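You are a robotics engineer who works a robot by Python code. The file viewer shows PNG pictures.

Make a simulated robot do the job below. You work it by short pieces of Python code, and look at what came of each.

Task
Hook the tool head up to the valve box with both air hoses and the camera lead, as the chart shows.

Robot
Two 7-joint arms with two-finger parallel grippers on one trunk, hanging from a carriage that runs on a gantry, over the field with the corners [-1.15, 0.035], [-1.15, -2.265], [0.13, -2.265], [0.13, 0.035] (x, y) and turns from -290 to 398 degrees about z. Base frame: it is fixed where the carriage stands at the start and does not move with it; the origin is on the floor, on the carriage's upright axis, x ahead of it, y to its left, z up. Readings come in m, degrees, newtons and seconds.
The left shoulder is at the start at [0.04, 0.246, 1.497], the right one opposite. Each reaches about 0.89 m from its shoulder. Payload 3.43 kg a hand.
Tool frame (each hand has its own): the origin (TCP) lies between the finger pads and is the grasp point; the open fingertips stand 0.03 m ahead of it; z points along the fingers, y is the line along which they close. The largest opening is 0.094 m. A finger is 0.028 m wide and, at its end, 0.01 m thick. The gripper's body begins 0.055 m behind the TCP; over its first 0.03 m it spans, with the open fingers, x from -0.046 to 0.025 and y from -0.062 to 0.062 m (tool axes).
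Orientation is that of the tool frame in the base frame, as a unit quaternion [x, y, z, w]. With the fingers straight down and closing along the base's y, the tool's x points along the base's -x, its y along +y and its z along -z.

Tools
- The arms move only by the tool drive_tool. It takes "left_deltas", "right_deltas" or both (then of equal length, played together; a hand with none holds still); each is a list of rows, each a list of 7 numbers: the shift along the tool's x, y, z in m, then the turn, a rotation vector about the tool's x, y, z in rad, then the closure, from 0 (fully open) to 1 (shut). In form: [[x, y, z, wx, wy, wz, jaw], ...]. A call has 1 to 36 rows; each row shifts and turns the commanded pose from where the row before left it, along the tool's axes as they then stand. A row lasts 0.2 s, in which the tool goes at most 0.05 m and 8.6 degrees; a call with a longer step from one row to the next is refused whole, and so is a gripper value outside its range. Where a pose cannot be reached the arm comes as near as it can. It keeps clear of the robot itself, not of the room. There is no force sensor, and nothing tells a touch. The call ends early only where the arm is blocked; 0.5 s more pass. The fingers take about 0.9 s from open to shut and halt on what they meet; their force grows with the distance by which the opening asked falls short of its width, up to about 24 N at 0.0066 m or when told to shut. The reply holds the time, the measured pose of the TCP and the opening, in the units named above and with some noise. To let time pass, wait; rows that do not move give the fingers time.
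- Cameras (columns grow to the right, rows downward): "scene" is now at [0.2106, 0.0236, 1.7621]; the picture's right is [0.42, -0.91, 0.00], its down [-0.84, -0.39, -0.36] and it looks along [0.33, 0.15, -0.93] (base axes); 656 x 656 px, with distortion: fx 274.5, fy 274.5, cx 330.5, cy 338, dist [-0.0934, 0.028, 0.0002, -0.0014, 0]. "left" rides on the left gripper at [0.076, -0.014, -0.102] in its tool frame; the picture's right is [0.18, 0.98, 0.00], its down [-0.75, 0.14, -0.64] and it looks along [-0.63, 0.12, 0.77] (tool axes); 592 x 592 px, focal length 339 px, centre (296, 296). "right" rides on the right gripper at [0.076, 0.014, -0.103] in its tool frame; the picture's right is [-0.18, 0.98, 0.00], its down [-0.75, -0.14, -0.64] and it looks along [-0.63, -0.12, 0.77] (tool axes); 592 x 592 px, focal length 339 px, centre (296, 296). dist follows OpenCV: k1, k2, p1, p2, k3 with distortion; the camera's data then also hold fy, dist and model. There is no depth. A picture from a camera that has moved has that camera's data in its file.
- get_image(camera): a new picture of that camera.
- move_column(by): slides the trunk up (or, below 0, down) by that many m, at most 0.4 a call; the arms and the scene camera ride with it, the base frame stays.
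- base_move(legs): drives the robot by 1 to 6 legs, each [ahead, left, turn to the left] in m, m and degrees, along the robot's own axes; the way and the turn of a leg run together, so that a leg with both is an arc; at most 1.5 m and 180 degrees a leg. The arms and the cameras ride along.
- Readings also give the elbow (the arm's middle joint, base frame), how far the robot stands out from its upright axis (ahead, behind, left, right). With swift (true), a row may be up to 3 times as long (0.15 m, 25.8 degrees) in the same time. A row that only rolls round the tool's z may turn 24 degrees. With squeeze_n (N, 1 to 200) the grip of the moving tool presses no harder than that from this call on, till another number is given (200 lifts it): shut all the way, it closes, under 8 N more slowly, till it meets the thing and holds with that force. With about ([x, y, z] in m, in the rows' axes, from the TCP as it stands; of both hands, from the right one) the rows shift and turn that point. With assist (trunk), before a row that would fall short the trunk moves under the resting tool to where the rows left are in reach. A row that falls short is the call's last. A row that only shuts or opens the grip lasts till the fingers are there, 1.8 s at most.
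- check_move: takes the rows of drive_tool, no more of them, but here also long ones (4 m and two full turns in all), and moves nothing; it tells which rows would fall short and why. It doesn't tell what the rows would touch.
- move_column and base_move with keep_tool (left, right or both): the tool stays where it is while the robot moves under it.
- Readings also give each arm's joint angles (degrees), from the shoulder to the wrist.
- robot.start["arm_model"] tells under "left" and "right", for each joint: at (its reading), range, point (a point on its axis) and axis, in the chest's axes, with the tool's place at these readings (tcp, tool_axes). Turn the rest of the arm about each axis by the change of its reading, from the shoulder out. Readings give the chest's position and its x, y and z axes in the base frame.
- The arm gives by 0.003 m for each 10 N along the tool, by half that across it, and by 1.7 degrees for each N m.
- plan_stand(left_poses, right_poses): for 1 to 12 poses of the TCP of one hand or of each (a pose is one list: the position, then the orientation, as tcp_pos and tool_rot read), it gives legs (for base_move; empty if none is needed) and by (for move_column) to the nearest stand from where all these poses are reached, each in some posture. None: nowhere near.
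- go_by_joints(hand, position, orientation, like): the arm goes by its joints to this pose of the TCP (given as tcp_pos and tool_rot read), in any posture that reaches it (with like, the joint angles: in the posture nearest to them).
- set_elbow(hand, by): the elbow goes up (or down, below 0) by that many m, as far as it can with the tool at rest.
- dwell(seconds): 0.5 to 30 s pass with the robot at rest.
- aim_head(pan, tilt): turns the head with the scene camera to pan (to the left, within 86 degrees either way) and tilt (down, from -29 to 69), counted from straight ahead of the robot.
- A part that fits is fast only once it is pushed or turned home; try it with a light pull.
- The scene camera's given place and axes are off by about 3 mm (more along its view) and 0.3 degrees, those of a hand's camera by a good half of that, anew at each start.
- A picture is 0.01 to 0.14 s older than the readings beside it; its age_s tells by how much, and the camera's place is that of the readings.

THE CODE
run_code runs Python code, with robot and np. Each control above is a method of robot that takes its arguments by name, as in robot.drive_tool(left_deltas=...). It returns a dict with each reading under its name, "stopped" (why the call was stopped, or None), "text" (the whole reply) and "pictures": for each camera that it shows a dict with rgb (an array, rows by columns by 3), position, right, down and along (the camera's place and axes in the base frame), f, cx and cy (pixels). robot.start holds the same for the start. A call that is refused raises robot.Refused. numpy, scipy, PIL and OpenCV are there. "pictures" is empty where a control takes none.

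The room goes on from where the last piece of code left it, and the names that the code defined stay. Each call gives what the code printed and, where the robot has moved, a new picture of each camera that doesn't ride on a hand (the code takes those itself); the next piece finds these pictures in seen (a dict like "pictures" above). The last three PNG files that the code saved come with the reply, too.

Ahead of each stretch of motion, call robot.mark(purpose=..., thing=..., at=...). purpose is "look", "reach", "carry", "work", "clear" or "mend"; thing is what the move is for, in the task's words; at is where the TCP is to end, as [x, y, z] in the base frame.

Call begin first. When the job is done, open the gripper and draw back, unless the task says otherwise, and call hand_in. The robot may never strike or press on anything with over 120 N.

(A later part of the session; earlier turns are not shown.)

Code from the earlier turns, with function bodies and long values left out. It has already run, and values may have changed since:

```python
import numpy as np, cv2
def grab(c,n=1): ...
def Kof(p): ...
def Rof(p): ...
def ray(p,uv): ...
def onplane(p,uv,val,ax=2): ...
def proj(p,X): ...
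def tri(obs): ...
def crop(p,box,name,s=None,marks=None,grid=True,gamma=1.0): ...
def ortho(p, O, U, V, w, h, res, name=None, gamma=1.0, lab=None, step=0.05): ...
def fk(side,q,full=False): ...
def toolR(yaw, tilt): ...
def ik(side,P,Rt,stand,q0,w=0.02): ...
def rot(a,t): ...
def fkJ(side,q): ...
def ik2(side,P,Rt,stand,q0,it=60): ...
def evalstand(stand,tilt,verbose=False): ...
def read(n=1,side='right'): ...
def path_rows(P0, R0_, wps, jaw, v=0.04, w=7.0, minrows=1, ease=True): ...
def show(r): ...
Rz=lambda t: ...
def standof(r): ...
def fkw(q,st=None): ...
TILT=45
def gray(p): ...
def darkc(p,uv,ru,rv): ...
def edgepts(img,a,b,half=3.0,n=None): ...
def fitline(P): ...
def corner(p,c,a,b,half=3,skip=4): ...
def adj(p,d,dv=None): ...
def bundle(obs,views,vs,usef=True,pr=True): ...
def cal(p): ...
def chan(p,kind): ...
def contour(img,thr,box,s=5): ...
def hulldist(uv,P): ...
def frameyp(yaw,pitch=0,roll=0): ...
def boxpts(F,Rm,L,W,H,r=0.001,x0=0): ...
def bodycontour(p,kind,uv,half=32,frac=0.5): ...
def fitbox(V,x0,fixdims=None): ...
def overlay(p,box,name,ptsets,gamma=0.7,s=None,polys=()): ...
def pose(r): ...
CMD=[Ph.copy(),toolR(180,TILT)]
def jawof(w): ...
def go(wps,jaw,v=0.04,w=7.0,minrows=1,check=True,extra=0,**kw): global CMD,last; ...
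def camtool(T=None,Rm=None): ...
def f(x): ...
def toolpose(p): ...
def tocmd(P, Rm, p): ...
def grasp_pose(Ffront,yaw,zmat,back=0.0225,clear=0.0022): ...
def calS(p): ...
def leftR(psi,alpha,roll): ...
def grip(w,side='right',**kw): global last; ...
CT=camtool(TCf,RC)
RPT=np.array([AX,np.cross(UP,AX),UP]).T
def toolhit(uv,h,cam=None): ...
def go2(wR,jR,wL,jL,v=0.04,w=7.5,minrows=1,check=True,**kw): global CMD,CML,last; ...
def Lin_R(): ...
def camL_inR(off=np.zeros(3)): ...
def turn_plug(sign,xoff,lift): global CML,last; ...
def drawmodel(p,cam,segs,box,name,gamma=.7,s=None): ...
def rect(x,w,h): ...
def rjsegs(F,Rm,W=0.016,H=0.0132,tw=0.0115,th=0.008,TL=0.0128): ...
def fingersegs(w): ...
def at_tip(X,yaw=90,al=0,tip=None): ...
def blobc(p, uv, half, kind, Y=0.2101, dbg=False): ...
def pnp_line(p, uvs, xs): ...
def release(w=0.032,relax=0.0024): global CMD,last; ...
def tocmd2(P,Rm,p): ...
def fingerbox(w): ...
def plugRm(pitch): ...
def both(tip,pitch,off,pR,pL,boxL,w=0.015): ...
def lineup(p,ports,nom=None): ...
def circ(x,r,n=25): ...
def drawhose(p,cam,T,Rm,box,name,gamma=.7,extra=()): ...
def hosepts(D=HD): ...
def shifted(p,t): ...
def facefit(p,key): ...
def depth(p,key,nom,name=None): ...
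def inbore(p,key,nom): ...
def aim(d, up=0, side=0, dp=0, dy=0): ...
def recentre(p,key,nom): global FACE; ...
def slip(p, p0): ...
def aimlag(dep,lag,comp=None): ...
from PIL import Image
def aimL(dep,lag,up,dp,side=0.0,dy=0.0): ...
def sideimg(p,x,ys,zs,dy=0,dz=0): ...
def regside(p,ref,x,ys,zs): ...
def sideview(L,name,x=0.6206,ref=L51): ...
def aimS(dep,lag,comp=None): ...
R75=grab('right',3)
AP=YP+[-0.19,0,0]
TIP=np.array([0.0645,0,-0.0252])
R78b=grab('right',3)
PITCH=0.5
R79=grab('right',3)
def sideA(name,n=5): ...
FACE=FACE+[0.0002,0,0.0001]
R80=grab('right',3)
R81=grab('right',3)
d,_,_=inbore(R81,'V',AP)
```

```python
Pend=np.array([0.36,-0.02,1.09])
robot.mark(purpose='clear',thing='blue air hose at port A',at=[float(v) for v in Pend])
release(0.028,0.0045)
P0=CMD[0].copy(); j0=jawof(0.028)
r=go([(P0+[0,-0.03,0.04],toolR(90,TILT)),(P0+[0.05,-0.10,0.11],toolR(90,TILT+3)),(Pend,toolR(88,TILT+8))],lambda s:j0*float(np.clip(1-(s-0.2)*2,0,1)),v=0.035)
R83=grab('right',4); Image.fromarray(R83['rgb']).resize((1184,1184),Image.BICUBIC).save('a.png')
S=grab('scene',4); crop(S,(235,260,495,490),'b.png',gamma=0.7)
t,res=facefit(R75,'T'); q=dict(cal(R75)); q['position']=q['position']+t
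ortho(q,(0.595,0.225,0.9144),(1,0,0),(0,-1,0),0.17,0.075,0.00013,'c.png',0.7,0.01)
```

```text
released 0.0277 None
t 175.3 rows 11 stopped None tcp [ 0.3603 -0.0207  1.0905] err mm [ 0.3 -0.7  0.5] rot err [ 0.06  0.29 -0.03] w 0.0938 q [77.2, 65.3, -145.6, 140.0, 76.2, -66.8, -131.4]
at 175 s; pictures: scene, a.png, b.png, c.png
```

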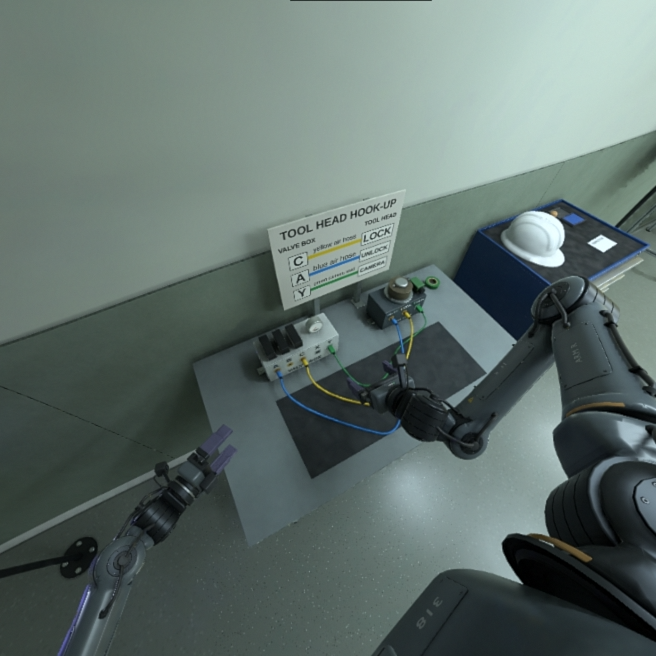

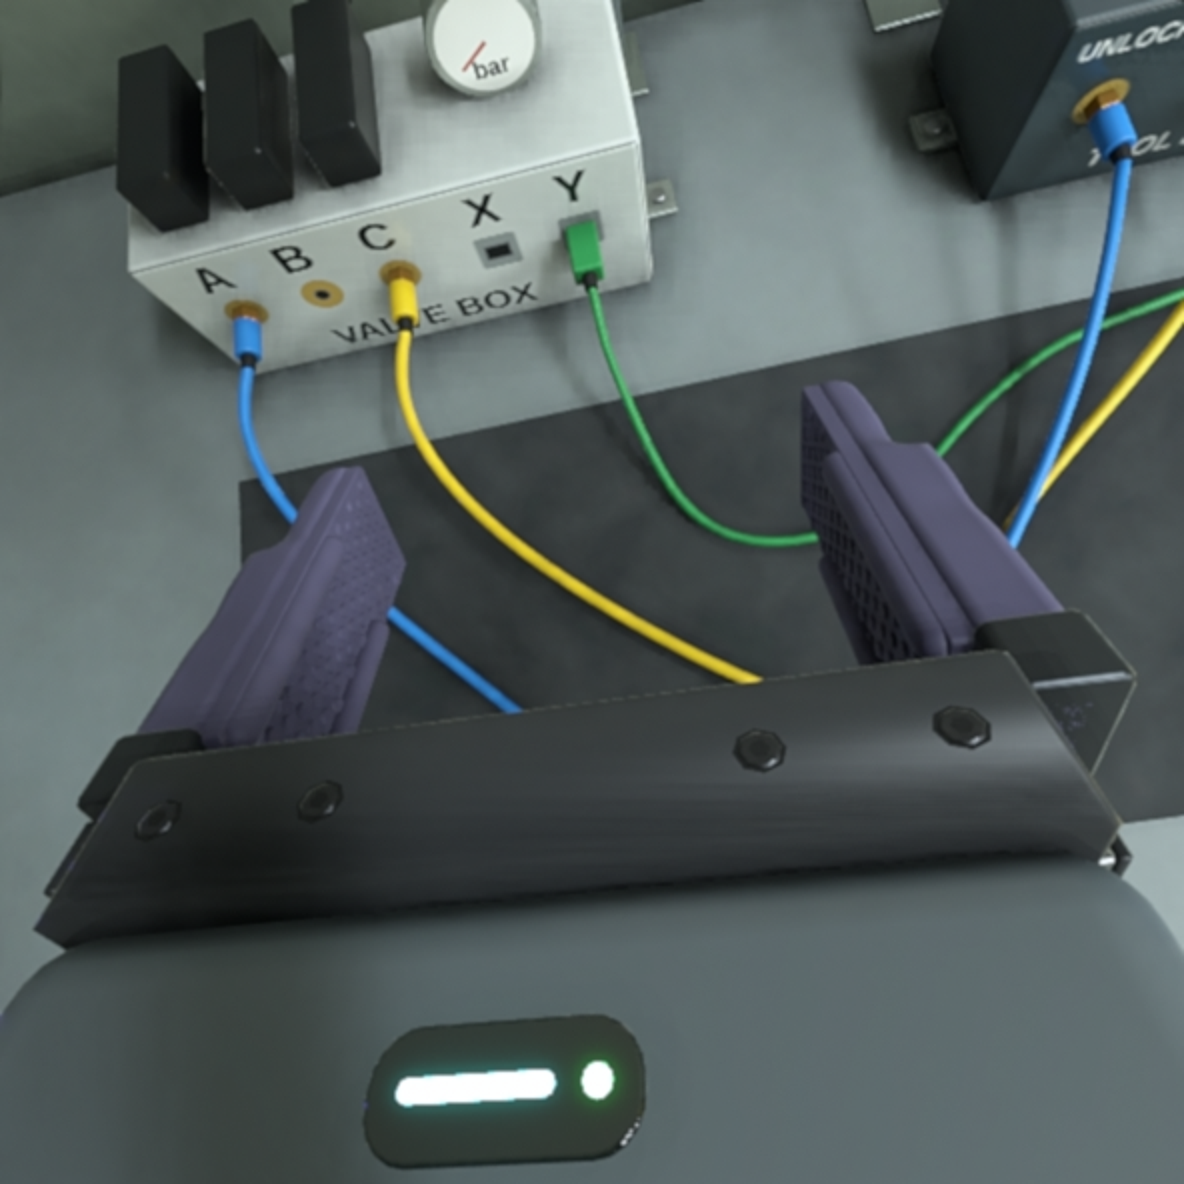

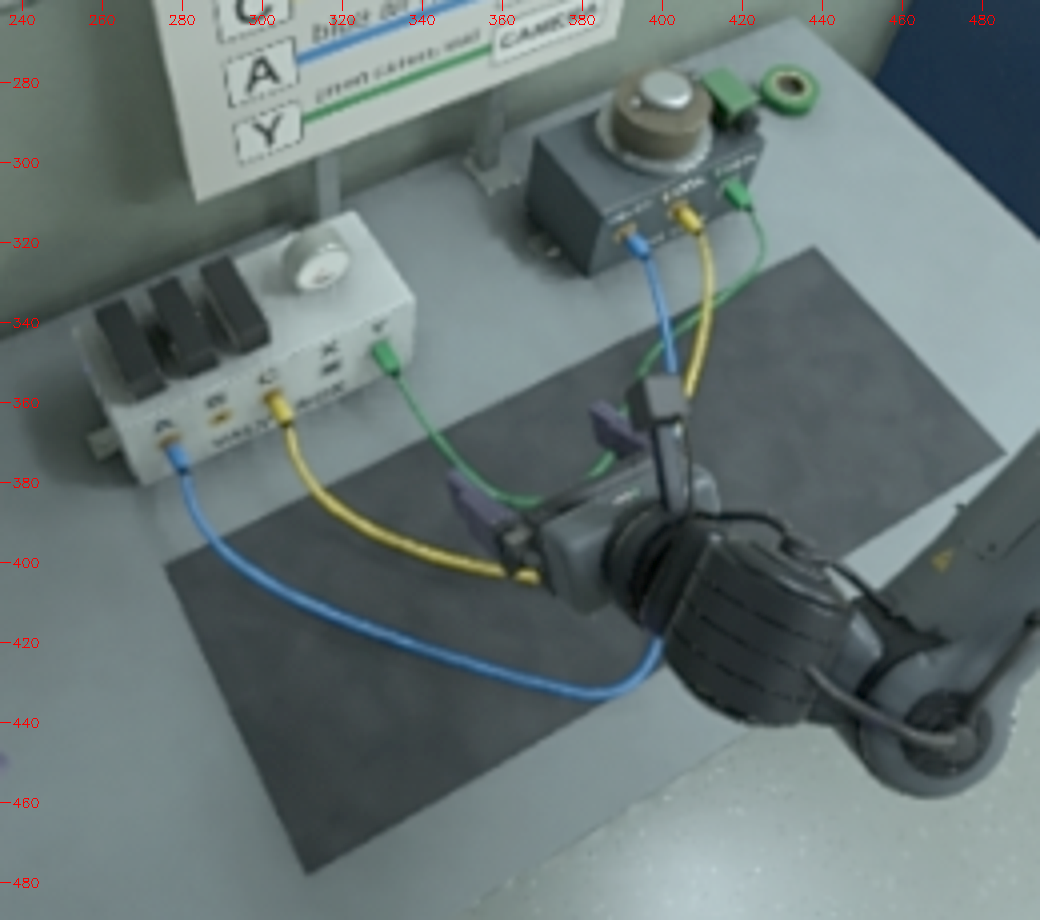

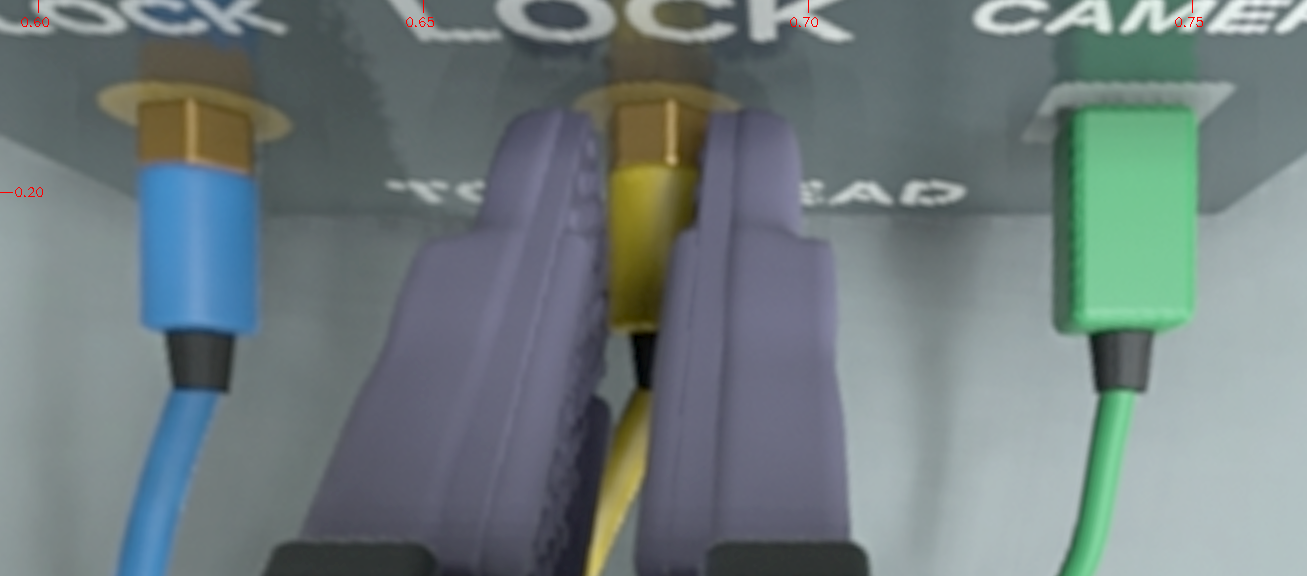

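```python
t,res=facefit(R83,'V'); print(t,res); q=dict(cal(R83)); q['position']=q['position']+t
ortho(q,(0.15,0.235,0.9142),(1,0,0),(0,-1,0),0.24,0.085,0.00019,'a.png',0.7,0.01)
crop(S,(260,180,420,320),'b.png',gamma=0.8)
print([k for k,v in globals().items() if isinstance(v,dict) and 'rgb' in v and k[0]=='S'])
ims=[]
for p in (robot.start['pictures']['scene'],S):
    ortho(calS(p),(0.60,0.45,0.868),(1,0,0),(0,-1,0),0.45,0.4,0.0008,'c.png',0.7,0.05); ims.append(np.array(Image.open('c.png')))
Image.fromarray(np.hstack(ims)).save('c.png')
```

```text
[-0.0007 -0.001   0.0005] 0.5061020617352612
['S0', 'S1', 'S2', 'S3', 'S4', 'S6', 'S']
at 175 s; pictures: a.png, b.png, c.png
```

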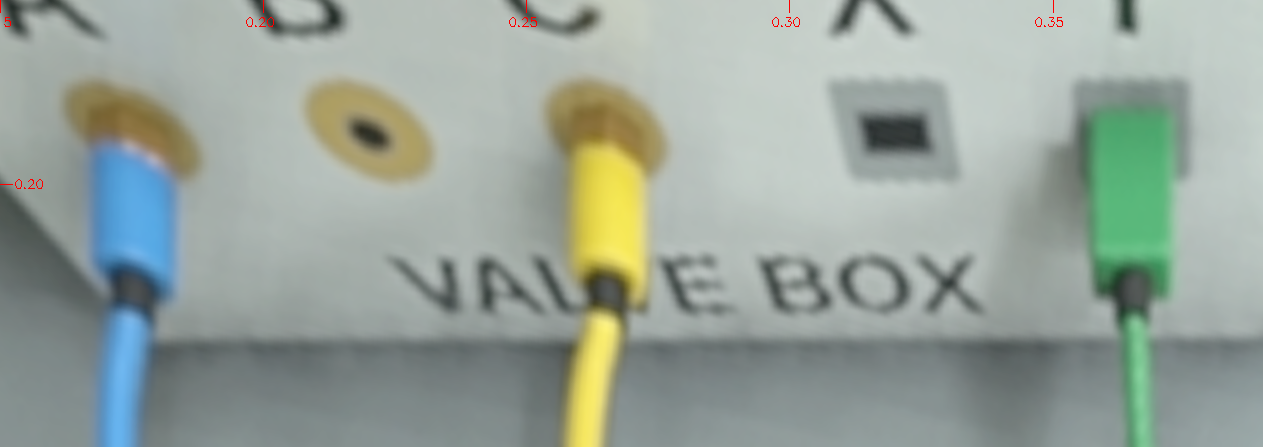

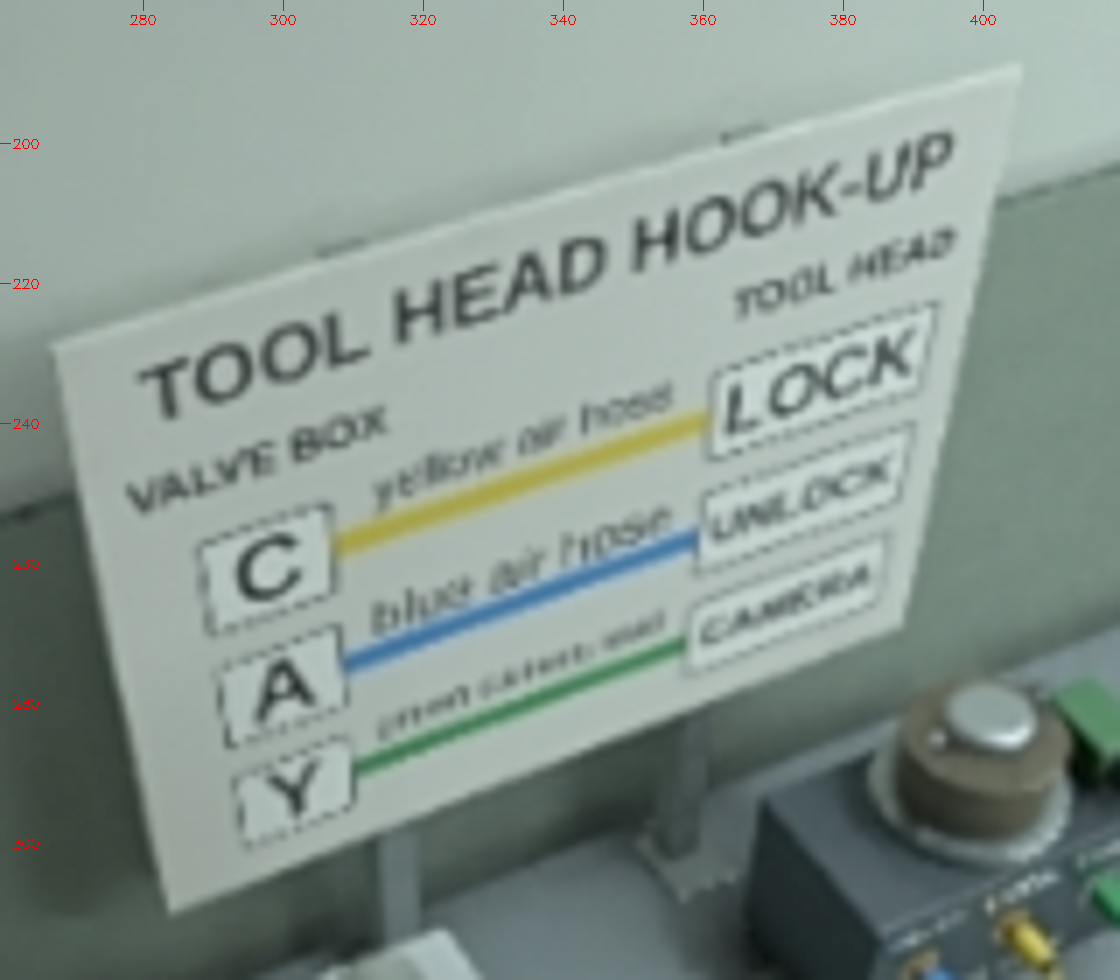

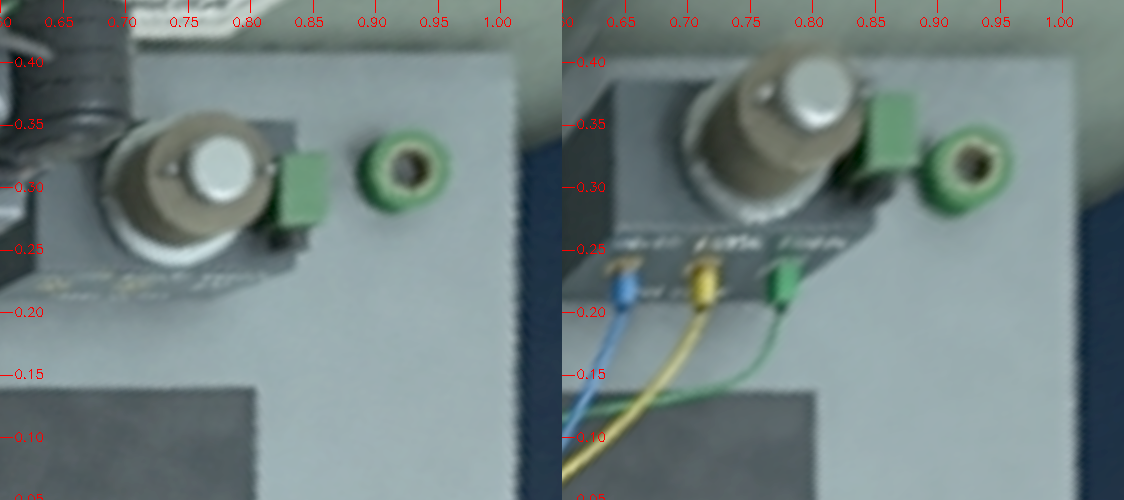

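Request:
hand_in()

```text
Handed in.
```

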